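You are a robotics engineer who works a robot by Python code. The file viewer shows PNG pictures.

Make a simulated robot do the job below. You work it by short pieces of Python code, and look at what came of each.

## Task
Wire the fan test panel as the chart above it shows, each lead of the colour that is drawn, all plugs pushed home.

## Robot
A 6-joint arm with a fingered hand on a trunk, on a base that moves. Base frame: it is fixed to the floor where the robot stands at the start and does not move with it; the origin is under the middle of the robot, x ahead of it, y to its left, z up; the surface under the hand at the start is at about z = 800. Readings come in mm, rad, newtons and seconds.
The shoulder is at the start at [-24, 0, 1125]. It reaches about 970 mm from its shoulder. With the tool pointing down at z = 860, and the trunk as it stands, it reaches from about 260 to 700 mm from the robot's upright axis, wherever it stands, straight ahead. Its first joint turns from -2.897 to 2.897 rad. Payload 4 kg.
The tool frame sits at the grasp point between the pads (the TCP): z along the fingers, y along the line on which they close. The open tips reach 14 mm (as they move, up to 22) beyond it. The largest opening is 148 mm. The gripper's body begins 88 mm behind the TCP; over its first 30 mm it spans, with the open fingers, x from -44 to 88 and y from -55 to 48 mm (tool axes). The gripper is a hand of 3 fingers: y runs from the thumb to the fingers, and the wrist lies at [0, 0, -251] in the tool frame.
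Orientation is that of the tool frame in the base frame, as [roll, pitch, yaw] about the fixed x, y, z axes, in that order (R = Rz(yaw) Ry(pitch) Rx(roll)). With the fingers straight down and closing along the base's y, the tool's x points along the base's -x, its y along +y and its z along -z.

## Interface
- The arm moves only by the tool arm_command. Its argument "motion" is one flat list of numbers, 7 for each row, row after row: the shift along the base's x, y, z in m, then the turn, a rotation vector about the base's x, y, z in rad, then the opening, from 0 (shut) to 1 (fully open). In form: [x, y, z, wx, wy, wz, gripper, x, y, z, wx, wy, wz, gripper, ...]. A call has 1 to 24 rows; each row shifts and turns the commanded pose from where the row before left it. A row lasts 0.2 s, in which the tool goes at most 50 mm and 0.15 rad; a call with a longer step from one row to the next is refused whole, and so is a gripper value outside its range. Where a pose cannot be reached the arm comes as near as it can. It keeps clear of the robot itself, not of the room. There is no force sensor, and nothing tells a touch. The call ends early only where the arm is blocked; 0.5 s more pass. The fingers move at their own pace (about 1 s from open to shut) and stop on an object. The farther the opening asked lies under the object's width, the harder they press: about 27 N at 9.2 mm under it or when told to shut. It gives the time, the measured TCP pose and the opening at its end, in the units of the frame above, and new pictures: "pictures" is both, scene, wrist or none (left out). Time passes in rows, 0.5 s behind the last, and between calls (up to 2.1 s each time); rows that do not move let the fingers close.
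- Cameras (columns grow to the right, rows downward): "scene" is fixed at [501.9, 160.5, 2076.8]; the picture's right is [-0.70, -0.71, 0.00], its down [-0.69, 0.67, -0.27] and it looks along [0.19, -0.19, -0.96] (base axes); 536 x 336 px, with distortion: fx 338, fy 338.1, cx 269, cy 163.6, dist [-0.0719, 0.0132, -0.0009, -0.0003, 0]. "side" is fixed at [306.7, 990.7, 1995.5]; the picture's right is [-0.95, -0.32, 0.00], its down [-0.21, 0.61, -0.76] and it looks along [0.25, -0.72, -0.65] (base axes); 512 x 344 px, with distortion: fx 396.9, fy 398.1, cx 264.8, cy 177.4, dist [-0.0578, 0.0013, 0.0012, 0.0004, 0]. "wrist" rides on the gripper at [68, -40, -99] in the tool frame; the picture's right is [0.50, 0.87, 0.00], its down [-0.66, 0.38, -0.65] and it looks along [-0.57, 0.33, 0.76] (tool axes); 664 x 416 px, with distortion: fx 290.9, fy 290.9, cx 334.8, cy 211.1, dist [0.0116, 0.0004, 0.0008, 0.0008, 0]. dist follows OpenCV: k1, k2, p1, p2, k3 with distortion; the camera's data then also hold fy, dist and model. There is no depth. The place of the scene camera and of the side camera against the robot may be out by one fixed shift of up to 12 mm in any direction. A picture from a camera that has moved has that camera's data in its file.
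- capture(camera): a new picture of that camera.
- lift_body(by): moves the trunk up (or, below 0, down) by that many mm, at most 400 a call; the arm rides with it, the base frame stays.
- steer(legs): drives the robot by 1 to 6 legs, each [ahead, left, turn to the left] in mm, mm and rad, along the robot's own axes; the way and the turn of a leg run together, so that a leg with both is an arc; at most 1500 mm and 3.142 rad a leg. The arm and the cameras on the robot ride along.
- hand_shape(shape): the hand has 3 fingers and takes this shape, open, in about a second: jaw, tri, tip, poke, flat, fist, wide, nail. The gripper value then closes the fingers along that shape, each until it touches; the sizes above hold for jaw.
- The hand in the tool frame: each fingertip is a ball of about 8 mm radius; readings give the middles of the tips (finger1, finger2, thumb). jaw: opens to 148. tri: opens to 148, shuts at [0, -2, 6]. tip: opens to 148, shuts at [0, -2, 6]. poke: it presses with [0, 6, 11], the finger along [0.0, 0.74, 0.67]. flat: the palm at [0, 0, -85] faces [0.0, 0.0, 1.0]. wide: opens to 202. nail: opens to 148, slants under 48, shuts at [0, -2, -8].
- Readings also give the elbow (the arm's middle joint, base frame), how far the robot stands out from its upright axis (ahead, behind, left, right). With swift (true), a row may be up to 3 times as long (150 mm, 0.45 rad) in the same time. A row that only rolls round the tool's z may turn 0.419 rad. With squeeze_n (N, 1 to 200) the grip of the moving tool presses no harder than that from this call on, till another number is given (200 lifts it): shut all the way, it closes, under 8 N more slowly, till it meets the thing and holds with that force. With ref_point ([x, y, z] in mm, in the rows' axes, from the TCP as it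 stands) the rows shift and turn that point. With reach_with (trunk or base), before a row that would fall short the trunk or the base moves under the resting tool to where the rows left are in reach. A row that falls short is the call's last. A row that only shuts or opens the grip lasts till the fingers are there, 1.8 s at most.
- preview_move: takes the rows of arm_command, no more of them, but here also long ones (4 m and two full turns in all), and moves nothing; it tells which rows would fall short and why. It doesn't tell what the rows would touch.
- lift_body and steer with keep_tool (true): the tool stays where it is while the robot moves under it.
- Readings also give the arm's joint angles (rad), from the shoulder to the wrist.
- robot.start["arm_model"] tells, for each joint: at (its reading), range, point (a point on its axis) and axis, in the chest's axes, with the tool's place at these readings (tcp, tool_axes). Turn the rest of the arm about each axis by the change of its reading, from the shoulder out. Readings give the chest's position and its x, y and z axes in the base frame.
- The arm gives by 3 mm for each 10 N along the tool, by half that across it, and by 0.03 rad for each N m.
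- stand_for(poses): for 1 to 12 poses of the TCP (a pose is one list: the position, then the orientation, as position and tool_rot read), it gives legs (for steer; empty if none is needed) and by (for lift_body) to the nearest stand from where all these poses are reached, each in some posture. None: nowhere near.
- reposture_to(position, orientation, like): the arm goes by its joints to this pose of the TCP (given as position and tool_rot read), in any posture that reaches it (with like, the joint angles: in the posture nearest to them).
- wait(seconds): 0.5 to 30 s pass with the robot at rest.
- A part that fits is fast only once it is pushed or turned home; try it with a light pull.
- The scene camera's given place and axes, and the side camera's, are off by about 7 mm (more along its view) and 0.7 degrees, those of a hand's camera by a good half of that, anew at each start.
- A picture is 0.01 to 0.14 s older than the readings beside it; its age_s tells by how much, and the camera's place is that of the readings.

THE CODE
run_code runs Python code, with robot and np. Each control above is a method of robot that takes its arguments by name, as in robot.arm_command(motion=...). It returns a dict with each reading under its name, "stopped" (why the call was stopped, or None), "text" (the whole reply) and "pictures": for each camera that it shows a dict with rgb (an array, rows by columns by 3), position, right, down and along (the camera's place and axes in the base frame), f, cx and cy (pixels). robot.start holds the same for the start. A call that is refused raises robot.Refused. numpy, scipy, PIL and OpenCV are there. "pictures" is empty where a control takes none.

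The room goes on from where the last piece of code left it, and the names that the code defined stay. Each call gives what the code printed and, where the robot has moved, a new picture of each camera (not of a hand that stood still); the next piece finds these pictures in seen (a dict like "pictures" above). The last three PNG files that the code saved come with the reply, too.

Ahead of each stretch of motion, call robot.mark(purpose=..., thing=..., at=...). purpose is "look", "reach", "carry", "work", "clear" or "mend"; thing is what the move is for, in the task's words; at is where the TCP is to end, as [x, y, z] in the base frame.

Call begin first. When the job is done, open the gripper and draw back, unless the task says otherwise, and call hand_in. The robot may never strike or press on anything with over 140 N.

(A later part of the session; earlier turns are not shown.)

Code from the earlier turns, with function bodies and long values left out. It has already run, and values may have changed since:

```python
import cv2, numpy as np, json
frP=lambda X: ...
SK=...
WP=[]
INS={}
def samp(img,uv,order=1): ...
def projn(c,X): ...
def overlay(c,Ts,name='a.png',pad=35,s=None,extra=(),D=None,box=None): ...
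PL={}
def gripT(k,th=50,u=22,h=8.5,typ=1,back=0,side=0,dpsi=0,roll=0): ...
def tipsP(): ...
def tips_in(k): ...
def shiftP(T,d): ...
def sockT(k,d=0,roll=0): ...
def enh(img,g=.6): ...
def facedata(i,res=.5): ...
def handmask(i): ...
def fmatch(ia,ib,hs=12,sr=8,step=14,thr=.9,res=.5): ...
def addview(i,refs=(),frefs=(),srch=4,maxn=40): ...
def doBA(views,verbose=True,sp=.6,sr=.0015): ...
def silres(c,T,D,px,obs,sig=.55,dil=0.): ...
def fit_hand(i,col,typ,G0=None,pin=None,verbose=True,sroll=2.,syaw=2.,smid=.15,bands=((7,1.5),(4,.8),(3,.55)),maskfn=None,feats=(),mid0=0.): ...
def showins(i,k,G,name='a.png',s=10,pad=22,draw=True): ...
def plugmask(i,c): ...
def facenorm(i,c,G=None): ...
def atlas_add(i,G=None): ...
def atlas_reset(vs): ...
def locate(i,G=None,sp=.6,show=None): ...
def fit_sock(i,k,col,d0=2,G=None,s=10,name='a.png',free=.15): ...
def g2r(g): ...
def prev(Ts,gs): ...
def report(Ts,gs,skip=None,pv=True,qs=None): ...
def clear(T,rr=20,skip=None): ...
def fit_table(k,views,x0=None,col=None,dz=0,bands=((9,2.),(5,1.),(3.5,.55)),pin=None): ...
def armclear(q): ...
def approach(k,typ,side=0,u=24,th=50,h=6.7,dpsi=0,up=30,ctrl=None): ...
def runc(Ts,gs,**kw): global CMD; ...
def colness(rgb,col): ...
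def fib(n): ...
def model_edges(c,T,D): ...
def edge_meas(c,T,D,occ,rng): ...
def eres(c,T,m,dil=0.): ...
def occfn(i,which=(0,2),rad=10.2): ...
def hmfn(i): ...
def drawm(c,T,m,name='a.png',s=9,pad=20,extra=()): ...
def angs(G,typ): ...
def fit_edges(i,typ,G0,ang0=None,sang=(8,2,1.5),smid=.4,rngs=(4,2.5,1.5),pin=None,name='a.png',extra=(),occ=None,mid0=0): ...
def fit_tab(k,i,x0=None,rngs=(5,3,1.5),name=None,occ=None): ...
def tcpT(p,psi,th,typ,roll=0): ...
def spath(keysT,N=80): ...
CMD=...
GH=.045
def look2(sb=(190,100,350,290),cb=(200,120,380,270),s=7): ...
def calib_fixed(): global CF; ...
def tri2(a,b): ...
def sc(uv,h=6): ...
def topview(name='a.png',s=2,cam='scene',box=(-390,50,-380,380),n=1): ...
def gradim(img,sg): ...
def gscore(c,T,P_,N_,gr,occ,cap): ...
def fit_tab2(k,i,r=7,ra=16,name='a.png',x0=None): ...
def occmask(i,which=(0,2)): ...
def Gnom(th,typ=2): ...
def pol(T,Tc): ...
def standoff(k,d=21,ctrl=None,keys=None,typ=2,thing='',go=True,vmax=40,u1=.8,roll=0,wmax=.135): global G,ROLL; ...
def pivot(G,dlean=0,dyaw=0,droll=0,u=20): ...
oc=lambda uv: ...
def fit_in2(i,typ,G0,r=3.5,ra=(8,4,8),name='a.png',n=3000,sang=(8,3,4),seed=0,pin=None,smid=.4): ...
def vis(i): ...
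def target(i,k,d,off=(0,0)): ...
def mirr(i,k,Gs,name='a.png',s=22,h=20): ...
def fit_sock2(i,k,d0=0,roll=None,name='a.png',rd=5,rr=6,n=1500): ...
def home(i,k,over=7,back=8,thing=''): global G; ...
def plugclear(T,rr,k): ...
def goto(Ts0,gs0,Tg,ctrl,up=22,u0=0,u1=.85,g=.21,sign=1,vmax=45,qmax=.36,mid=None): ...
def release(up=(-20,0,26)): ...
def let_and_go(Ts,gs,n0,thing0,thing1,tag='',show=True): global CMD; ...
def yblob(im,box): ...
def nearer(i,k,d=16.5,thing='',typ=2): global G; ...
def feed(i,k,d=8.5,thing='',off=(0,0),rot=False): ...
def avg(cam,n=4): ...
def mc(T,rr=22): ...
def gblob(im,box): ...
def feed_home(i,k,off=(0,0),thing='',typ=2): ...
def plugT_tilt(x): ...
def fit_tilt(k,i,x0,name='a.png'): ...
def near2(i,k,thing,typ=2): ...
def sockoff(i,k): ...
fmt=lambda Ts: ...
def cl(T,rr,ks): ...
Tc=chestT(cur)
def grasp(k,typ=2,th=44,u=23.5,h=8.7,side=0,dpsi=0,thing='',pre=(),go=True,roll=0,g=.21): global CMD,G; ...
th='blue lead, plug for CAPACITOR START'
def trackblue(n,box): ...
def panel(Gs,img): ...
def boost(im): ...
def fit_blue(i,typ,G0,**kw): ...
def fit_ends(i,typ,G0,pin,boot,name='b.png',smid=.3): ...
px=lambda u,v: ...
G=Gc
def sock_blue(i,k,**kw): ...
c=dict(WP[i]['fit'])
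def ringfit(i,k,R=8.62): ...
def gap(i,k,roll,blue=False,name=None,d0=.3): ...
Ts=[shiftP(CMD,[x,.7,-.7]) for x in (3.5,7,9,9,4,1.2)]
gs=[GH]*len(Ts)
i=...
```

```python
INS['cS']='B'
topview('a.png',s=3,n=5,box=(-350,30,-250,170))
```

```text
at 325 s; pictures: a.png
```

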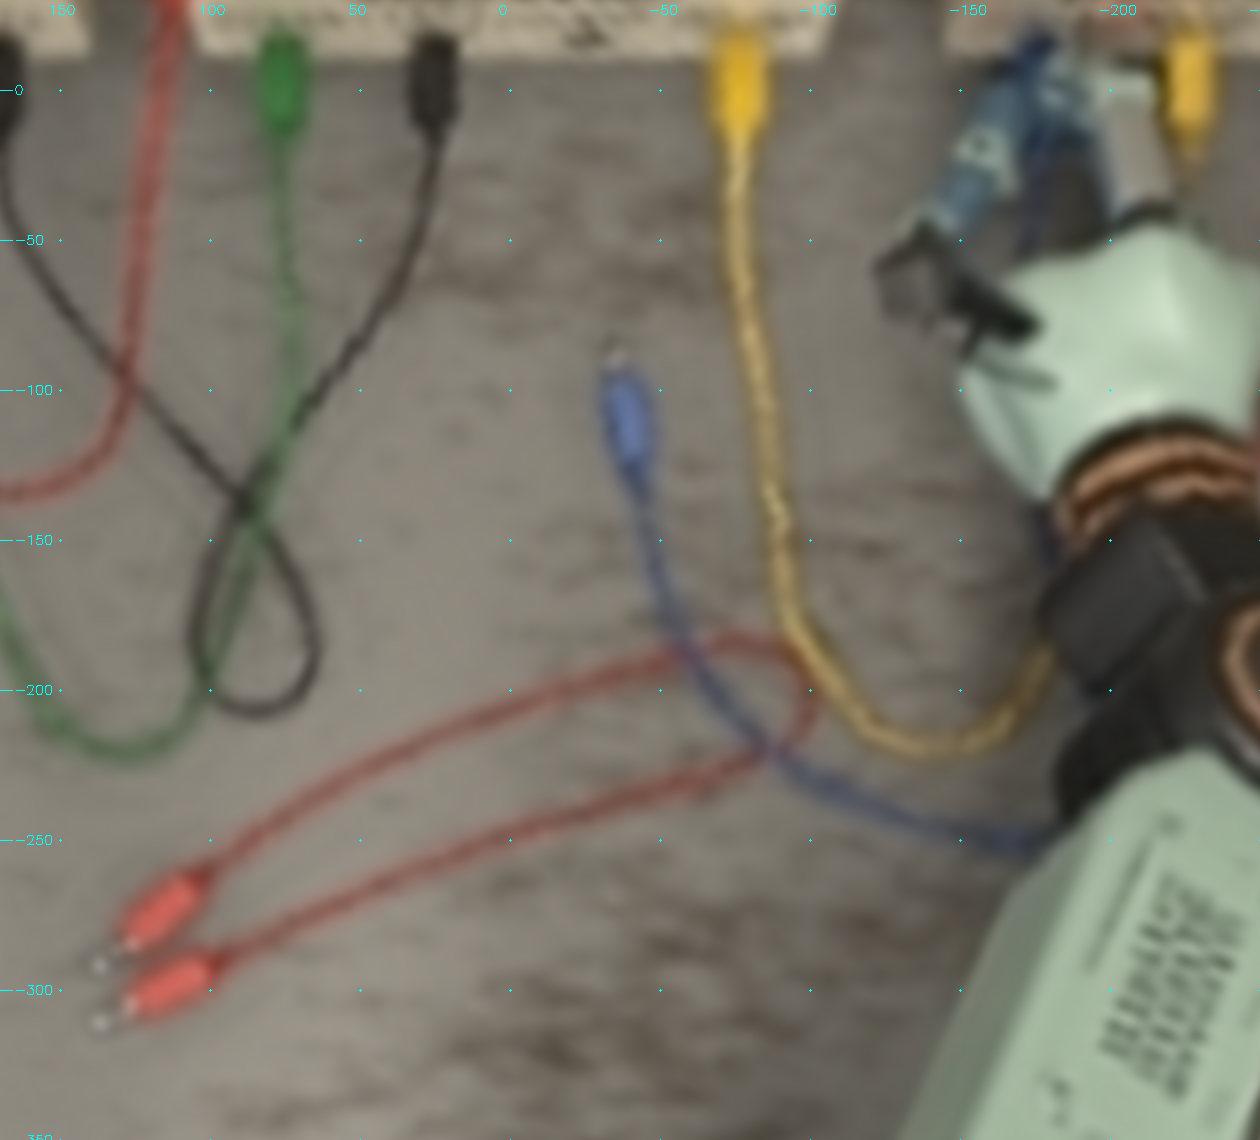

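```python
PL['Bb']=np.array([-94.,-37.,9.])
for dpsi in (0,5,9):
    print(dpsi,[pol(gripT('Bb',th=t,u=24,h=h,typ=2,dpsi=dpsi),Tc) for t,h in ((43,40),(43,24),(43,8.7),(40,8.7))],mc(gripT('Bb',th=43,u=24,h=8.7,typ=2,dpsi=dpsi)))
Ts0,gs0=release(); gs0=[.14,.17,.19]
Tg=gripT('Bb',th=42,u=23.5,h=24,typ=2,back=6,dpsi=5)
Ts,gs=goto(Ts0,gs0,Tg,[[-95,-140,945],[-130,-50,930]],up=16,u1=.9)
print(fmt(Ts)); print([pol(T,Tc) for T in Ts]); report(Ts,gs)
```

```text
0 ['16/79/-32', '15/87/-40', '15/95/-49', '15/76/-30'] ('mR', (55.2, 2))
5 ['21/77/-35', '20/83/-41', '20/89/-48', '19/75/-33'] ('mR', (56.4, 2))
9 ['25/76/-37', '24/81/-42', '24/85/-47', '23/74/-35'] ('mR', (57.5, 2))
[[-25, -169, 879], [-31, -169, 880], [-51, -175, 905], [-65, -161, 917], [-88, -131, 926], [-106, -97, 922], [-118, -65, 904], [-121, -45, 872], [-119, -41, 853], [-119, -41, 842], [-119, -41, 837]]
['32/105/-47', '32/106/-48', '33/102/-45', '32/100/-44', '29/93/-41', '26/86/-37', '23/78/-34', '21/74/-32', '21/74/-32', '20/78/-36', '20/80/-38']
11 rows; q end [ 13.  12. 112.  80.  20. -38.] max step [4. 5. 4. 8. 3. 4.] margin [136.  90.  35.  58.  82. 124.]
clear {'table': (18.7, 10, 10), 'low': (5.9, 0, 0), 'cR': (5.2, 12, 0), 'cS': (-3.8, 20, 0)}
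every row is in reach
at 325 s; pictures: scene, wrist, side
```

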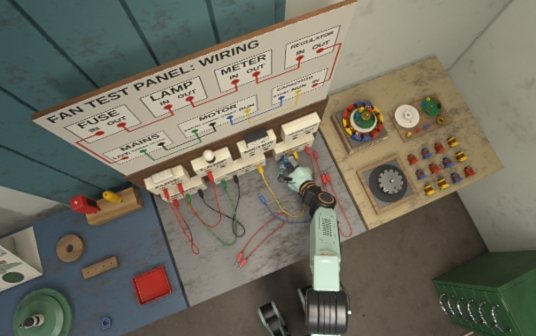

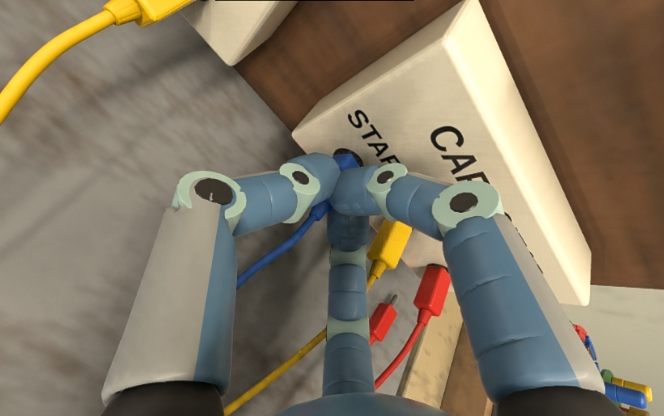

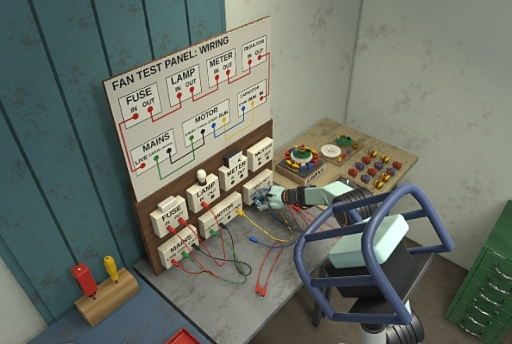

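```python
Tg=gripT('Bb',th=42.5,u=23.5,h=24,typ=2,back=6,dpsi=2)
Ts,gs=goto(Ts0,gs0,Tg,[[-95,-140,945],[-130,-50,930]],up=16,u1=.9)
r=let_and_go(Ts,gs,3,'blue plug in CAPACITOR START','blue lead, plug for MOTOR START','over Bb')
if r:
    j,i=r; locate(j); gap(j,'cS',10,False,'b.png'); locate(i); fit_tab2('Bb',i,8,16); print(PL['Bb'],tips_in('Bb'))
```

```text
after letting go {'table': (17.6, 10, 8), 'low': (26.9, 0, 0), 'cR': (17.8, 10, 0), 'cS': (19.2, 10, 0)}
11 rows; q end [ 13.  11. 113.  84.  17. -39.] max step [4. 5. 4. 7. 4. 5.] margin [136.  89.  34.  58.  82. 124.]
clear {'table': (18.7, 10, 10), 'low': (5.9, 0, 0), 'cR': (5.2, 12, 0), 'cS': (-3.8, 20, 0)}
every row is in reach
view 121 t 325.9 TCP_P [ -48.3 -175.8  906.8] err [ 2.3 -0.9  1.7] [ 0.2  -0.41  0.04] q [ 28.  19. 100. 102.  34. -45.] w 26.8 [[12.9, 8.1, 3.2], [-16.9, 10.6, 5.4], [0.8, -18.9, 5.4]]
view 122 t 327.9 TCP_P [-118.8  -41.3  836.2] err [ 0.3 -0.5 -0.5] [-0.01 -0.63 -0.19] q [ 13.  11. 114.  88.  17. -43.] w 32.3 [[19.6, 11.0, 4.9], [-19.8, 11.8, 5.7], [1.2, -22.8, 6.4]]
locate: nudge [-0.04  1.03 -0.19] pts 1070 rms 0.101
cS view 121 ring off [0.38 0.06] n 44 sd 0.07 -> plug in cS gap 0.57 off -0.08 0.03 roll 8.5 pitch 0.2 yaw 0.6 n 29 rms 0.47
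overlay origin [276 103] scale 9
locate: nudge [-0.04  1.    0.08] pts 2297 rms 0.124
score 0.47 [-96.4 -38.    9. ]
Bb [-96.7 -37.5   9.7] n 50 rms 0.58
overlay origin [253 103] scale 7
[-96.6667029  -37.46333716   9.7059519 ] [[ -2.6   1.6  47.8]
 [-26.2 -19.3  24.2]
 [-25.9  21.2  24.2]]
at 328 s; pictures: scene, wrist, side, b.png, a.png
```

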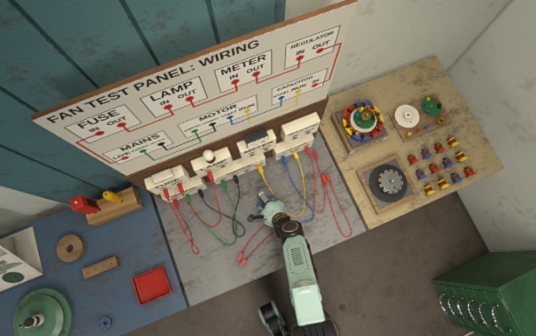

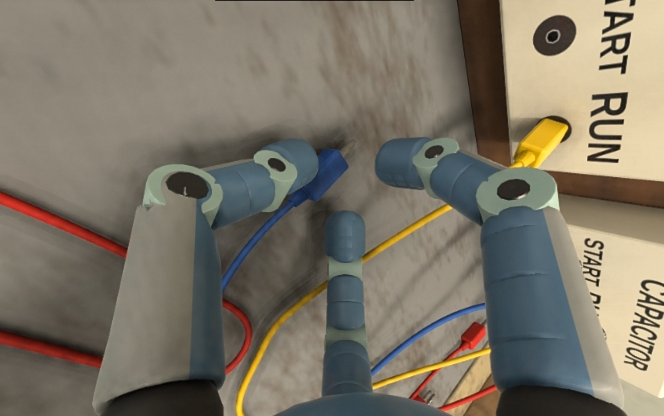

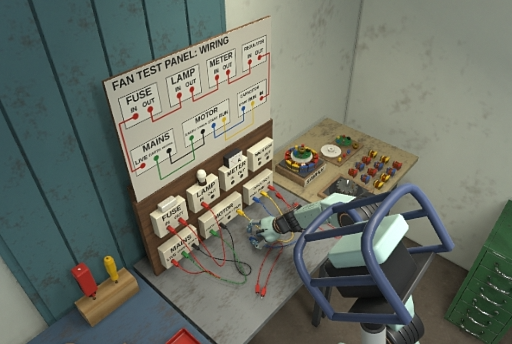

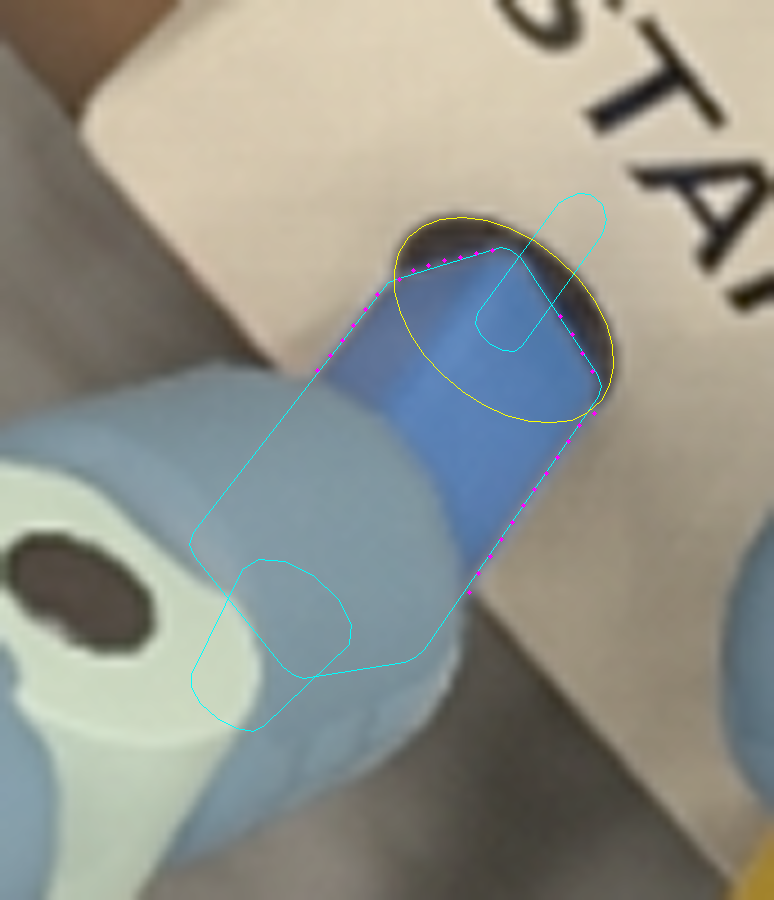

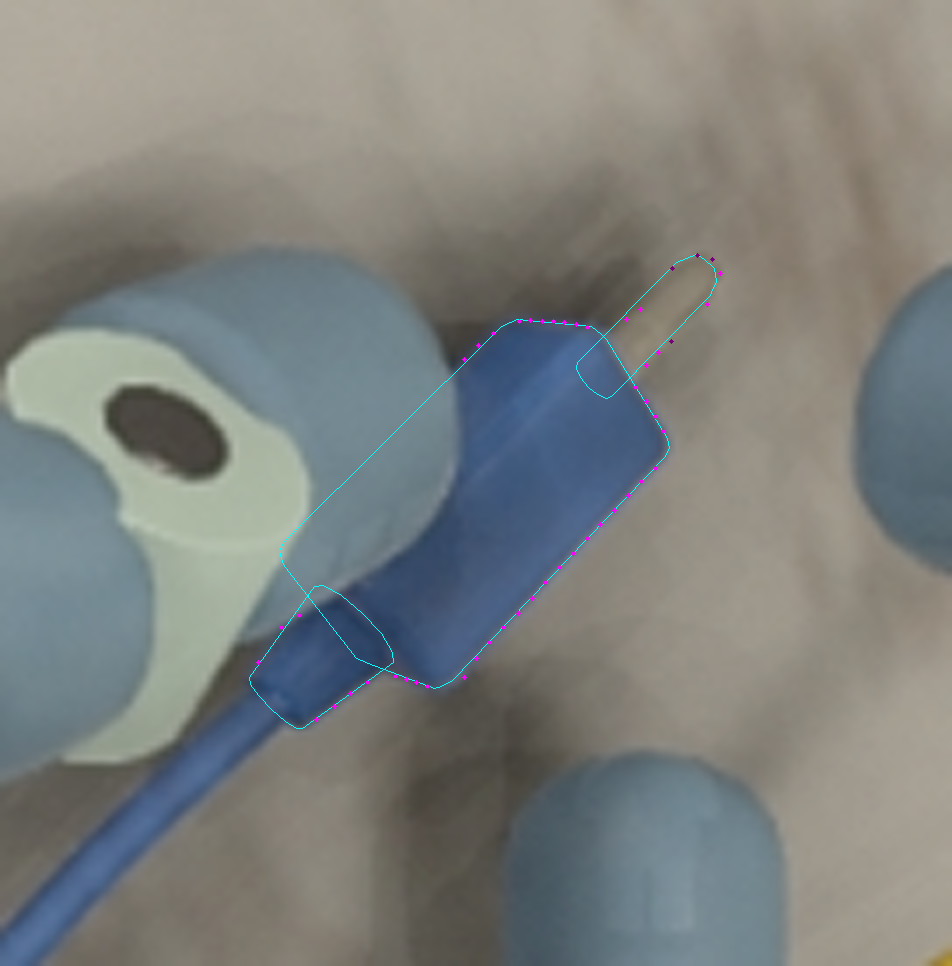

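```python
th='blue lead, plug for MOTOR START'
i=grasp('Bb',typ=2,th=43,u=23.5,h=8.7,dpsi=1,thing=th)
G=pivot(G,+9)
keys=[tcpT([-117,-40,842],8,45,2,6),tcpT([-95,-33,872],4,50,2,17)]
standoff('mS',d=21,keys=keys,typ=2,thing=th,roll=23,vmax=30,wmax=.148,go=False)
```

```text
6 rows; q end [ 12.  14. 114.  92.  17. -47.] max step [0. 1. 1. 3. 0. 3.] margin [152.  96.  33.  72.  98. 125.]
clear {'table': (1.0, 10, 3)}
every row is in reach
view 123 t 329.6 TCP_P [-115.8  -40.8  819.4] err [0.3 0.3 2.4] [ 0.04 -0.63  0.09] q [ 12.  14. 114.  94.  18. -49.] w 14.3 [[4.0, 2.7, 0.4], [-9.7, 8.7, 4.8], [0.7, -10.7, 4.4]]
[[-15.6  -0.4  22.1]
 [-18.8 -12.5  12.8]
 [-20.1   9.5  12.6]]
score 0.40 [47.9  3.1 -2.6]
in hand: lean,roll,yaw [49.2 -0.2 -2.4] tips in plug [[-17.3, 0.9, 13.2], [-20.3, -11.1, 3.7], [-20.1, 10.9, 3.3]] pin tip [13.31  7.48 32.75] n 26 rms 0.72
overlay origin [288 120] scale 9
at home {'table': (50.3, 14), 'low': (3.6, 0), 'up': (64.7, 4), 'board': (39.6, 0), 'right': (280.0, 33), 'cI': (184.2, 14), 'mC': (8.3, 22), 'cR': (137.1, 14), 'neut': (134.2, 24), 'earth': (181.3, 24), 'mE': (50.7, 24), 'live': (228.8, 24), 'FI': (218.0, 34), 'FO': (171.9, 34), 'LI': (79.5, 34), 'mR': (9.2, 12), 'cS': (91.0, 14)} 25/125/-49
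8 rows; q end [ 11.  17. 108. 127.  26. -53.] max step [ 2.  2.  2. 14.  4.  8.] margin [149.  95.  33.  35.  87. 118.]
clear {'table': (14.9, 10, 0), 'low': (24.6, 0, 7), 'mC': (17.8, 21, 7), 'mR': (20.0, 11, 7)}
every row is in reach
at 330 s; pictures: scene, wrist, side, a.png
```

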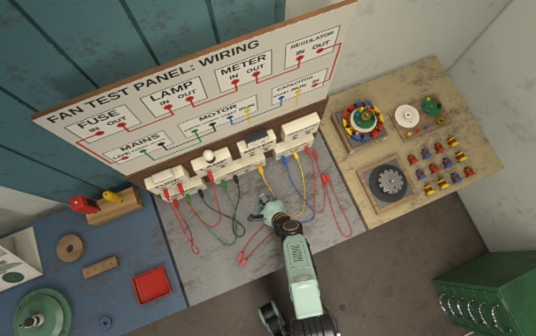

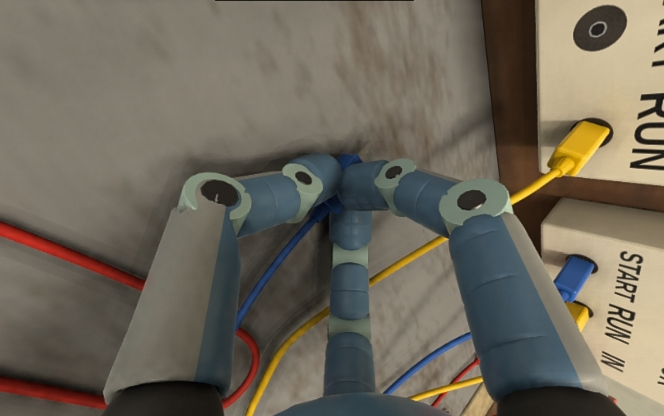

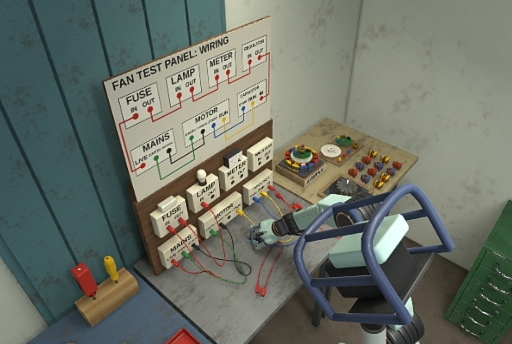

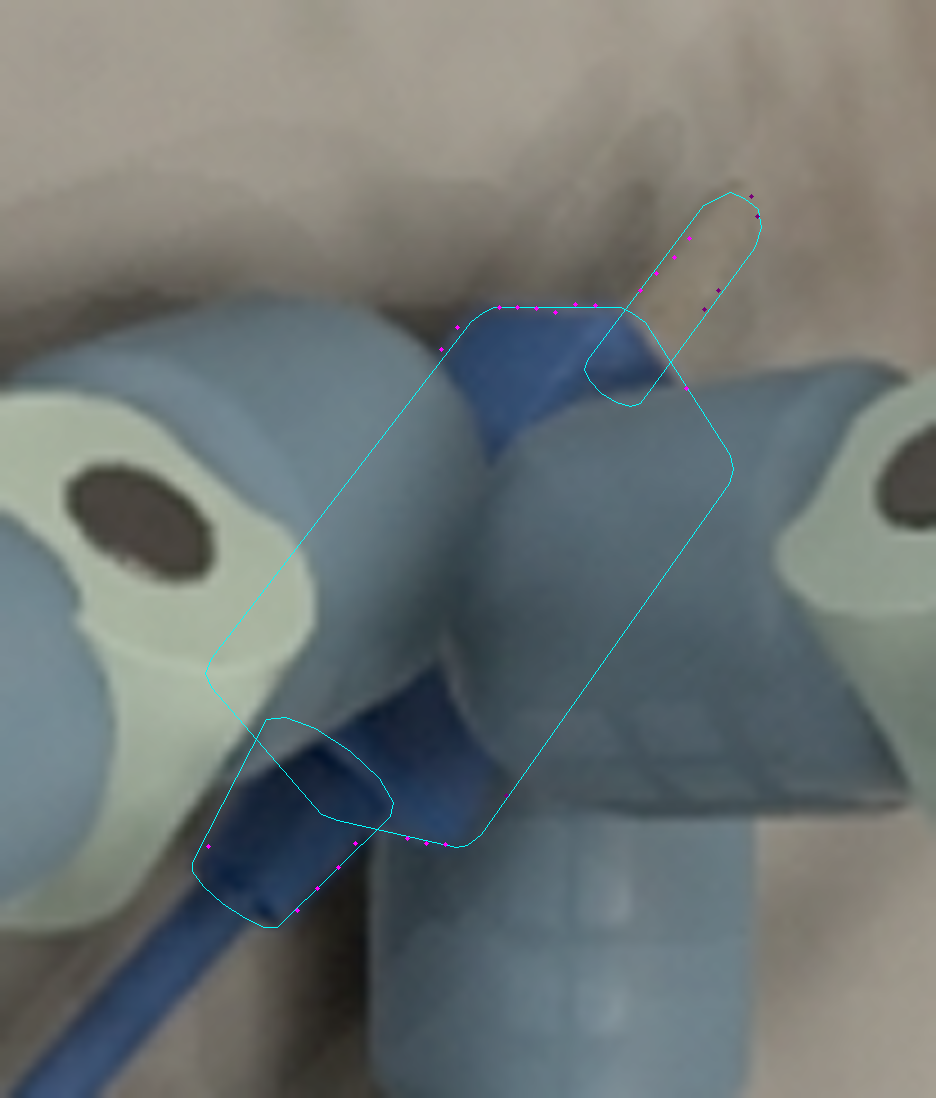

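```python
G=pivot(G,-3)
i=standoff('mS',d=21,keys=keys,typ=2,thing=th,roll=23,vmax=30,wmax=.13)
if i: sockoff(i,'mS')
```

```text
at home {'table': (52.7, 12), 'low': (2.5, 0), 'up': (62.9, 4), 'board': (38.5, 0), 'right': (278.5, 33), 'cI': (183.1, 14), 'mC': (8.9, 22), 'cR': (136.0, 14), 'neut': (135.3, 24), 'earth': (182.4, 24), 'mE': (51.8, 23), 'live': (229.8, 24), 'FI': (217.8, 34), 'FO': (171.3, 34), 'LI': (77.0, 34), 'mR': (8.7, 12), 'cS': (89.9, 14)} 23/113/-38
8 rows; q end [ 12.  17. 106. 116.  24. -42.] max step [ 2.  2.  2. 10.  4.  6.] margin [149.  95.  33.  46.  87. 128.]
clear {'table': (14.3, 10, 0), 'low': (23.5, 0, 7), 'mC': (18.0, 21, 7), 'mR': (19.7, 11, 7)}
every row is in reach
view 124 t 331.5 TCP_P [-42.6 -26.6 877.6] err [ 0.2 -0.  -0.1] [-0.19 -0.43 -0.03] q [ 12.  17. 107. 118.  25. -44.] w 11.3 [[2.0, 0.9, 0.4], [-9.4, 8.9, 5.6], [-0.4, -11.9, 5.6]]
score 0.45 [56.2 -0.4 -3.2]
in hand: lean,roll,yaw [55.3  1.8 -4.5] tips in plug [[-20.2, 1.1, 12.4], [-20.3, -11.3, 4.3], [-20.0, 11.3, 2.8]] pin tip [10.56  4.53 35.61] n 29 rms 0.66
overlay origin [289 119] scale 9
locate: nudge [0.45 0.71 0.19] pts 2722 rms 0.100
overlay origin [287 100] scale 10
plug face vs socket [-20.27   1.73  -0.58] pin tip [-6.28  2.19 -0.33] roll,pitch,yaw [21.1 -1.   1.9]
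socket seen at [-0.25 -0.15] R 8.72 n 33 rms 0.14
at 332 s; pictures: scene, wrist, side, b.png, a.png
```

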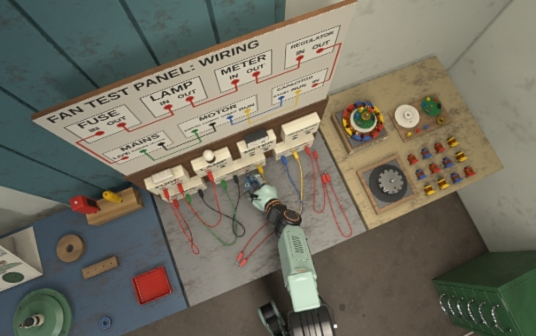

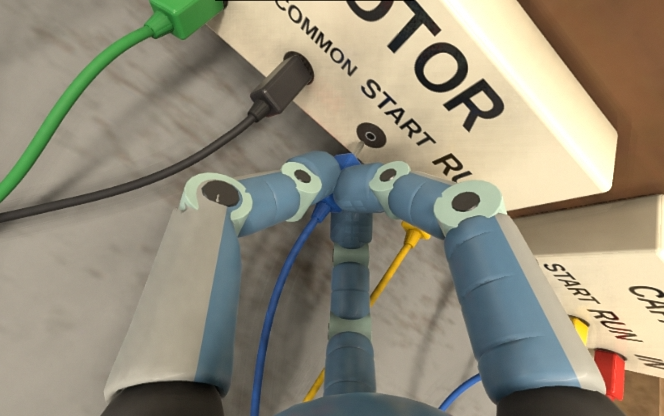

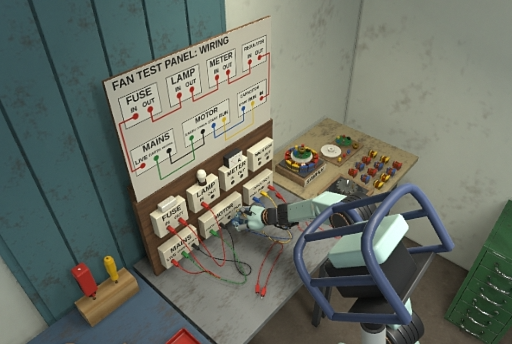

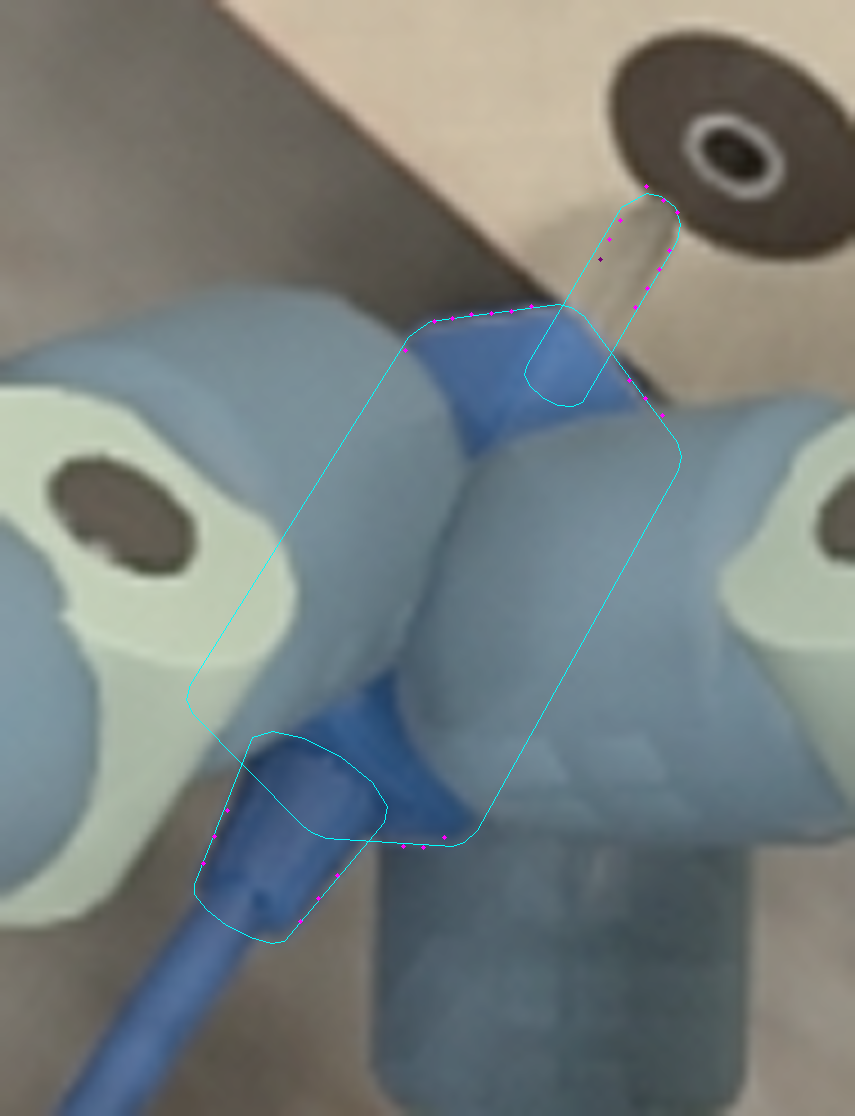

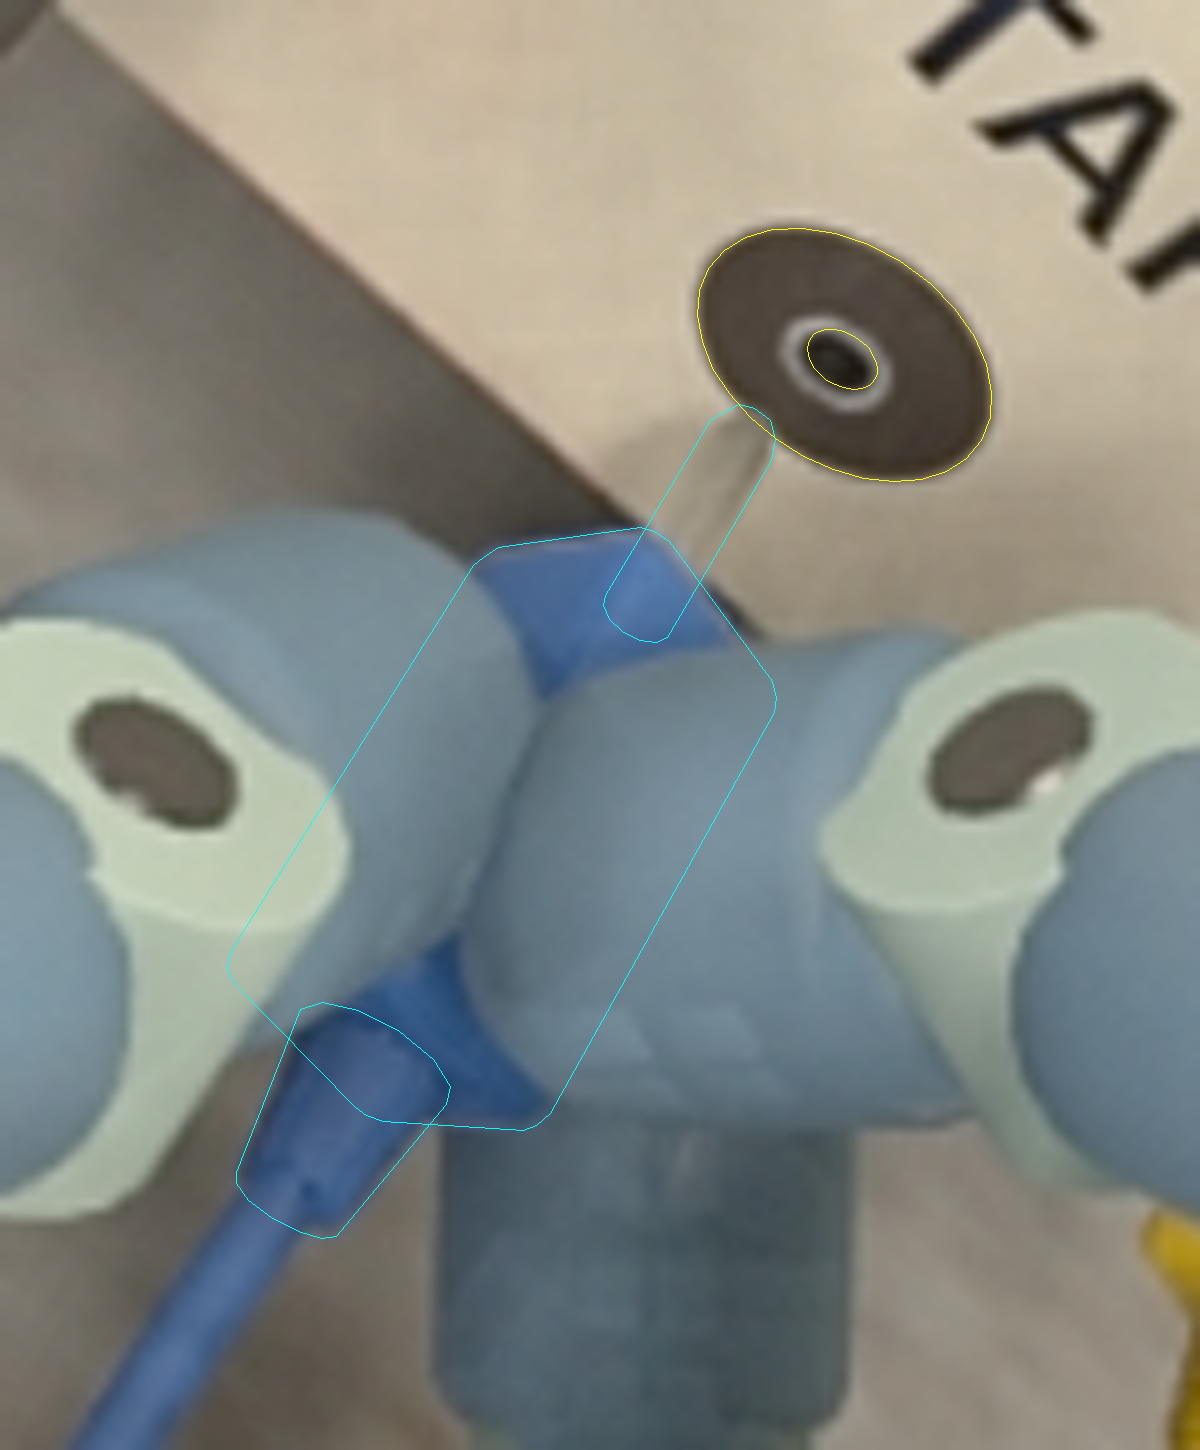

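```python
SK['mS']=(SK['mS'][0]-.15,SK['mS'][1]-.12)
G=pivot(G,.9,.8); Gp=G.copy()
i=near2(i,'mS',th,2); sockoff(i,'mS')
```

```text
2 rows; q end [ 11.  17. 106. 119.  23. -41.] max step [0. 0. 1. 1. 1. 3.] margin [153. 100.  41.  45.  92. 131.]
clear {'low': (20.1, 0, 1), 'mC': (16.0, 22, 1), 'mR': (17.9, 11, 1)}
every row is in reach
view 125 t 332.4 TCP_P [-38.1 -29.  878.8] err [ 1.  -1.   0.4] [ 0.03 -0.45 -0.1 ] q [ 11.  17. 106. 120.  23. -42.] w 11.4 [[2.0, 0.9, 0.4], [-9.4, 8.9, 5.6], [-0.4, -11.9, 5.6]]
locate: nudge [ 0.16  0.71 -0.11] pts 2833 rms 0.101
score 0.46 [55.4  2.7 -5.9]
in hand: lean,roll,yaw [55.   0.6 -6.2] tips in plug [[-19.9, 1.8, 13.2], [-20.4, -10.7, 5.3], [-19.5, 11.8, 3.4]] pin tip [10.31  3.75 35.81] n 28 rms 0.78
overlay origin [294 110] scale 9
plug face vs socket [-16.12  -0.83  -0.21] pin tip [-2.12 -0.77  0.17] roll,pitch,yaw [24.4 -1.6  0.2]
with the earlier fit [-1.99 -0.9   0.19]
socket seen at [-0.06 -0.08] R 8.68 n 34 rms 0.15
at 332 s; pictures: scene, wrist, side, a.png, b.png
```

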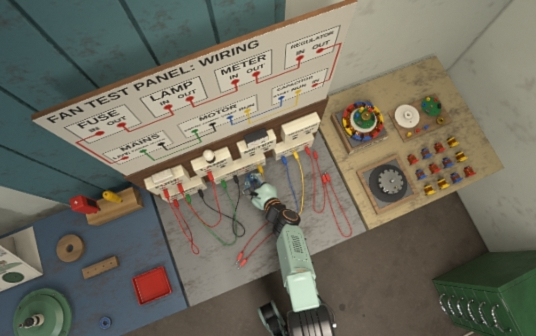

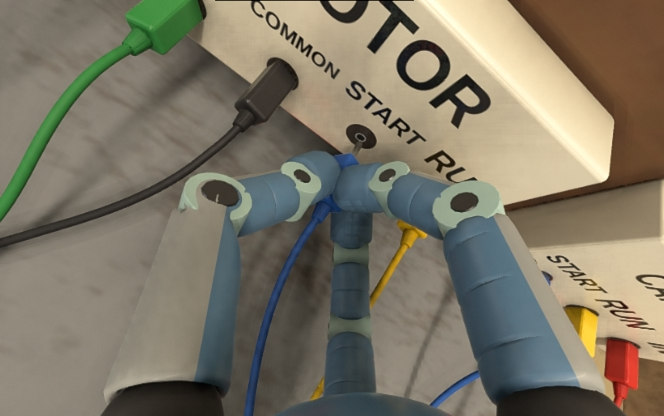

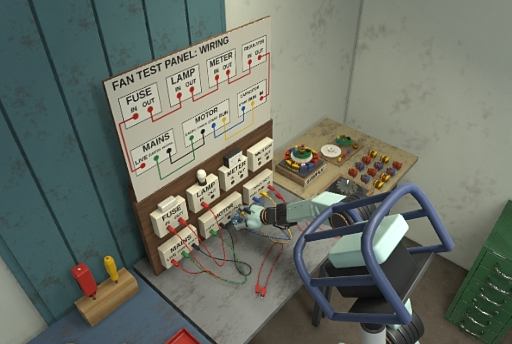

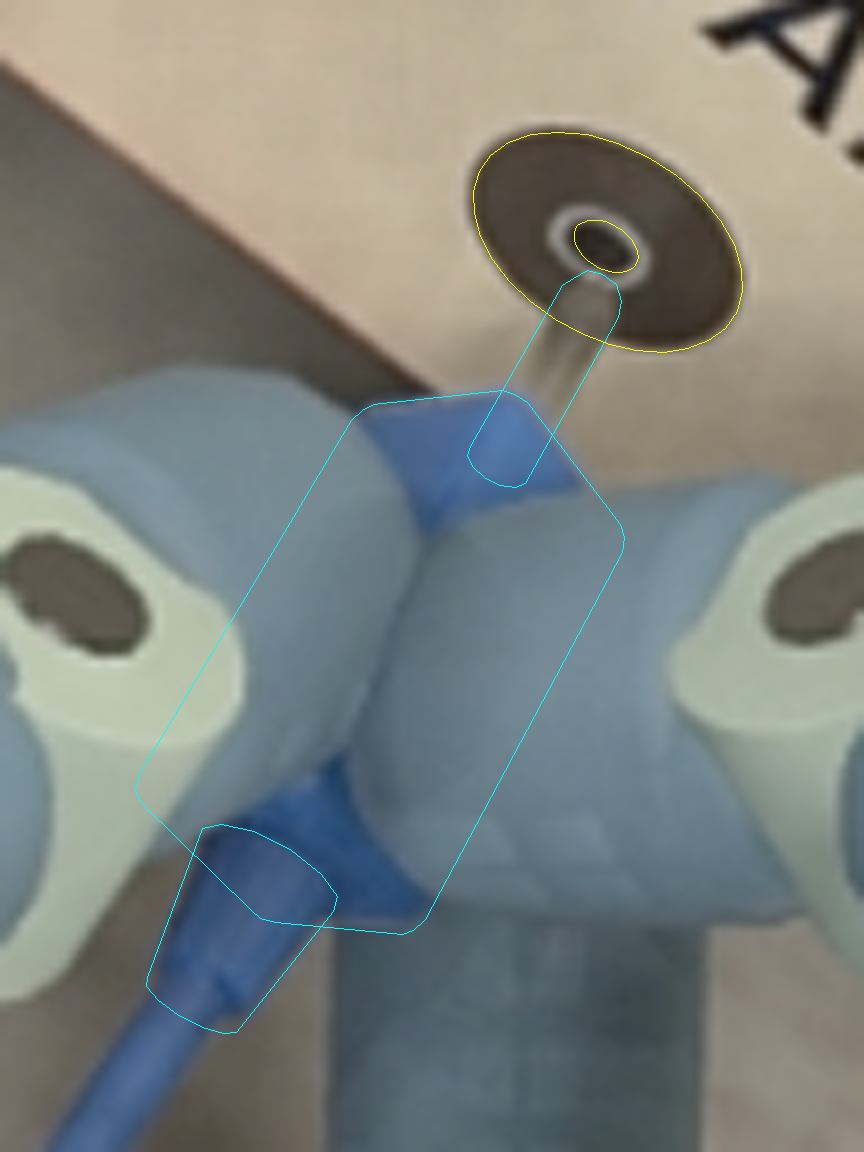

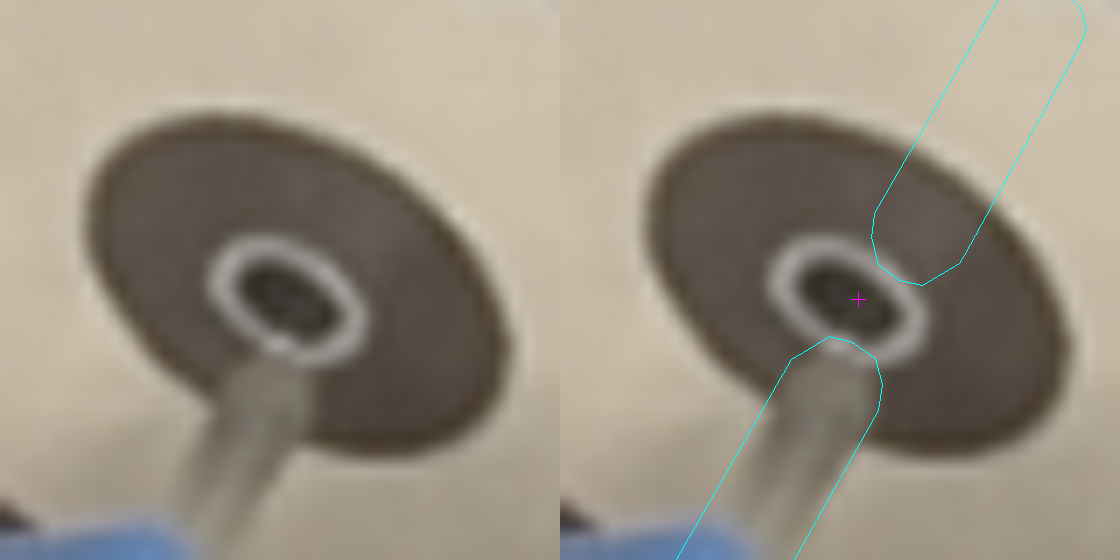

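```python
G=pivot(G,.6,.6)
i=feed_home(i,'mS',(.15,0),th,2)
if WP[i]['tag'].startswith('home'): gap(i,'mS',23,False,'b.png')
```

```text
4 rows; q end [ 11.  17. 104. 117.  22. -39.] max step [0. 0. 1. 1. 1. 2.] margin [153. 101.  41.  45.  92. 131.]
clear {'low': (12.4, 0, 3), 'mC': (11.7, 22, 3), 'mR': (13.3, 12, 3)}
every row is in reach
view 126 t 333.7 TCP_P [-31.9 -28.  879.2] err [-0.4 -0.5  0.8] [ 0.04 -0.42 -0.08] q [ 11.  17. 105. 119.  23. -41.] w 11.9 [[2.0, 0.9, 0.4], [-10.0, 9.2, 4.5], [-0.4, -11.9, 5.6]]
locate: nudge [0.11 0.68 0.47] pts 2655 rms 0.104
overlay origin [294 121] scale 9
plug face vs socket [-9.94  0.41  0.68] pin tip [4.06 0.67 0.99] roll,pitch,yaw [24.3 -1.3  1.1]
score 0.44 [54.1 -0.5 -7.6]
in hand: lean,roll,yaw [55.3  1.2 -6.6] tips in plug [[-19.7, 1.6, 13.1], [-21.4, -11.3, 5.4], [-19.1, 11.7, 3.4]] pin tip [10.2   3.35 35.54] n 28 rms 0.61
lag -1.4 face now [-10.3   0.3   0.9]
7 rows; q end [ 11.  18. 103. 116.  22. -37.] max step [0. 1. 2. 3. 1. 3.] margin [153.  99.  44.  48.  93. 134.]
clear {'low': (-3.5, 0, 2), 'board': (32.5, 0, 2), 'mC': (10.0, 22, 1), 'mR': (5.9, 13, 2)}
every row is in reach
view 127 t 335.4 TCP_P [-22.7 -27.7 879. ] err [ 1.4 -0.1  0.6] [ 0.19 -0.58 -0.1 ] q [ 11.  18. 103. 118.  22. -39.] w 12.1 [[2.0, 0.9, 0.4], [-10.0, 9.2, 4.5], [-0.4, -11.9, 5.6]]
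locate: nudge [0.28 0.94 1.02] pts 2495 rms 0.102
by the hand [-0.5  1.   1.1]
plug in mS gap 0.03 off 0.21 -0.10 roll 26.8 pitch -0.4 yaw -0.1 n 18 rms 0.50
overlay origin [289 120] scale 9
mS view 127 ring off [0.28 0.06] n 34 sd 0.08 -> plug in mS gap 0.14 off 0.07 -0.01 roll 26.3 pitch -0.3 yaw 0.0 n 18 rms 0.39
overlay origin [288 120] scale 9
at 335 s; pictures: scene, wrist, side, a.png, b.png
```

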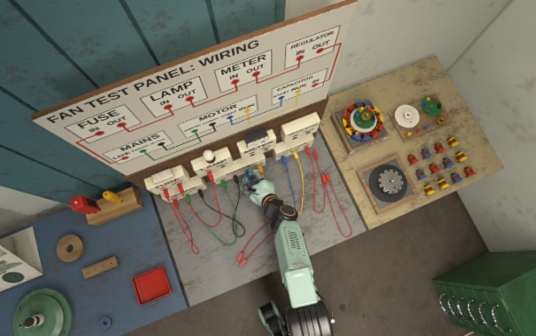

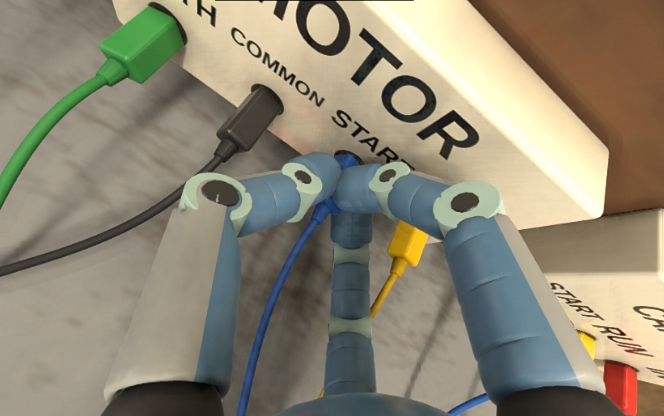

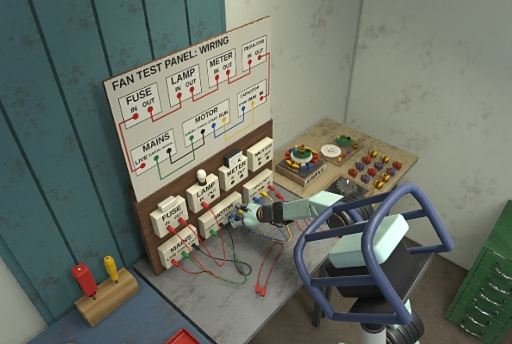

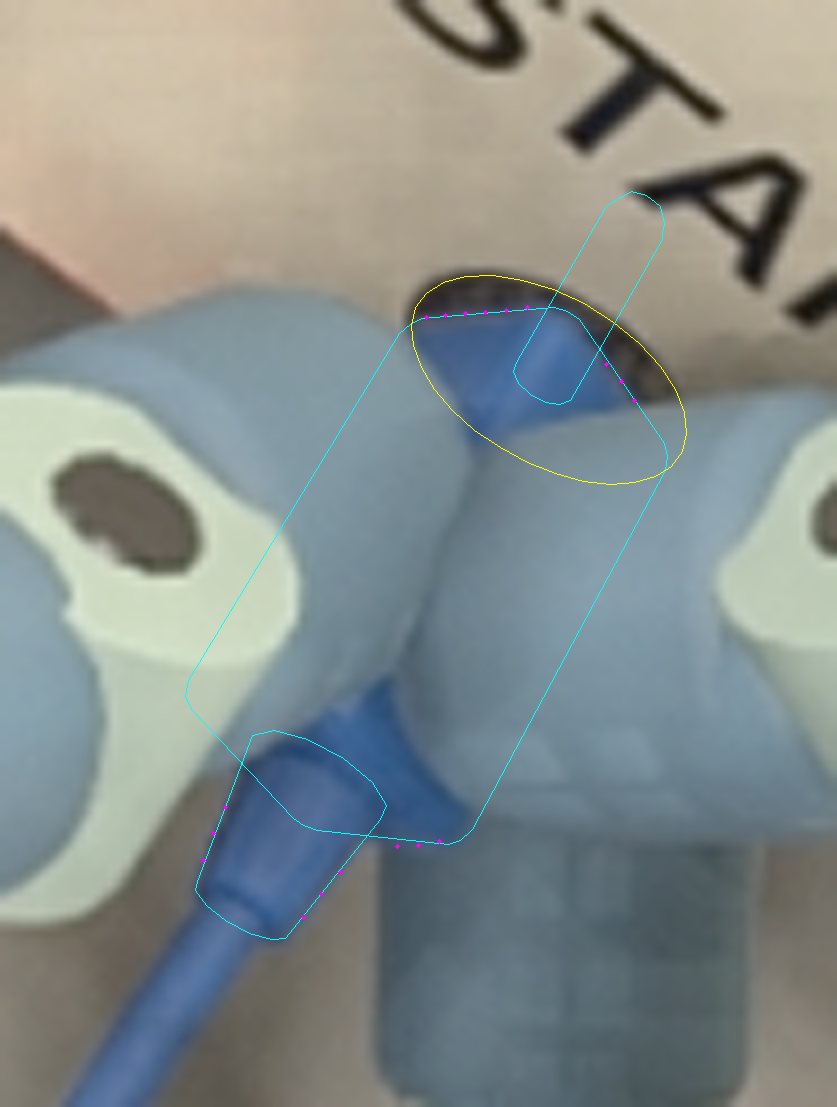

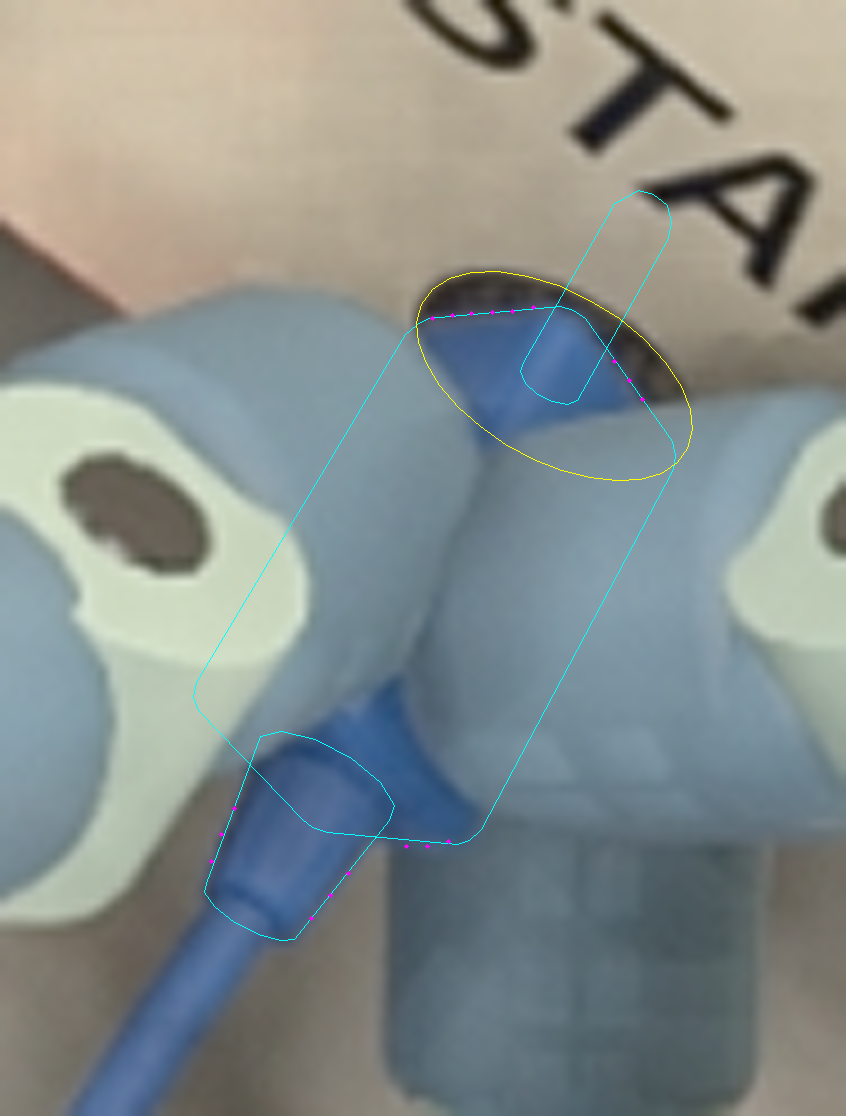

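```python
INS['mS']='B'
gap(123,'cS',10,False,'b.png') if 'fit' in WP[123] else (locate(123),gap(123,'cS',10,False,'b.png'))
gap(123,'mR',22,False,None)
topview('a.png',s=2.2,n=6,box=(-380,30,-360,260))
```

```text
locate: nudge [-0.08  0.59  0.16] pts 1210 rms 0.088
cS view 123 ring off [ 0.42 -0.15] n 47 sd 0.23 -> plug in cS gap -1.70 off -0.00 0.08 roll 8.0 pitch 0.1 yaw 0.0 n 7 rms 0.36
overlay origin [531 227] scale 9
mR view 123 ring off [0.13 0.09] n 12 sd 0.02 -> plug in mR gap 0.36 off 0.15 -0.07 roll 20.5 pitch -1.0 yaw 0.9 n 48 rms 0.65
at 335 s; pictures: b.png, a.png
```

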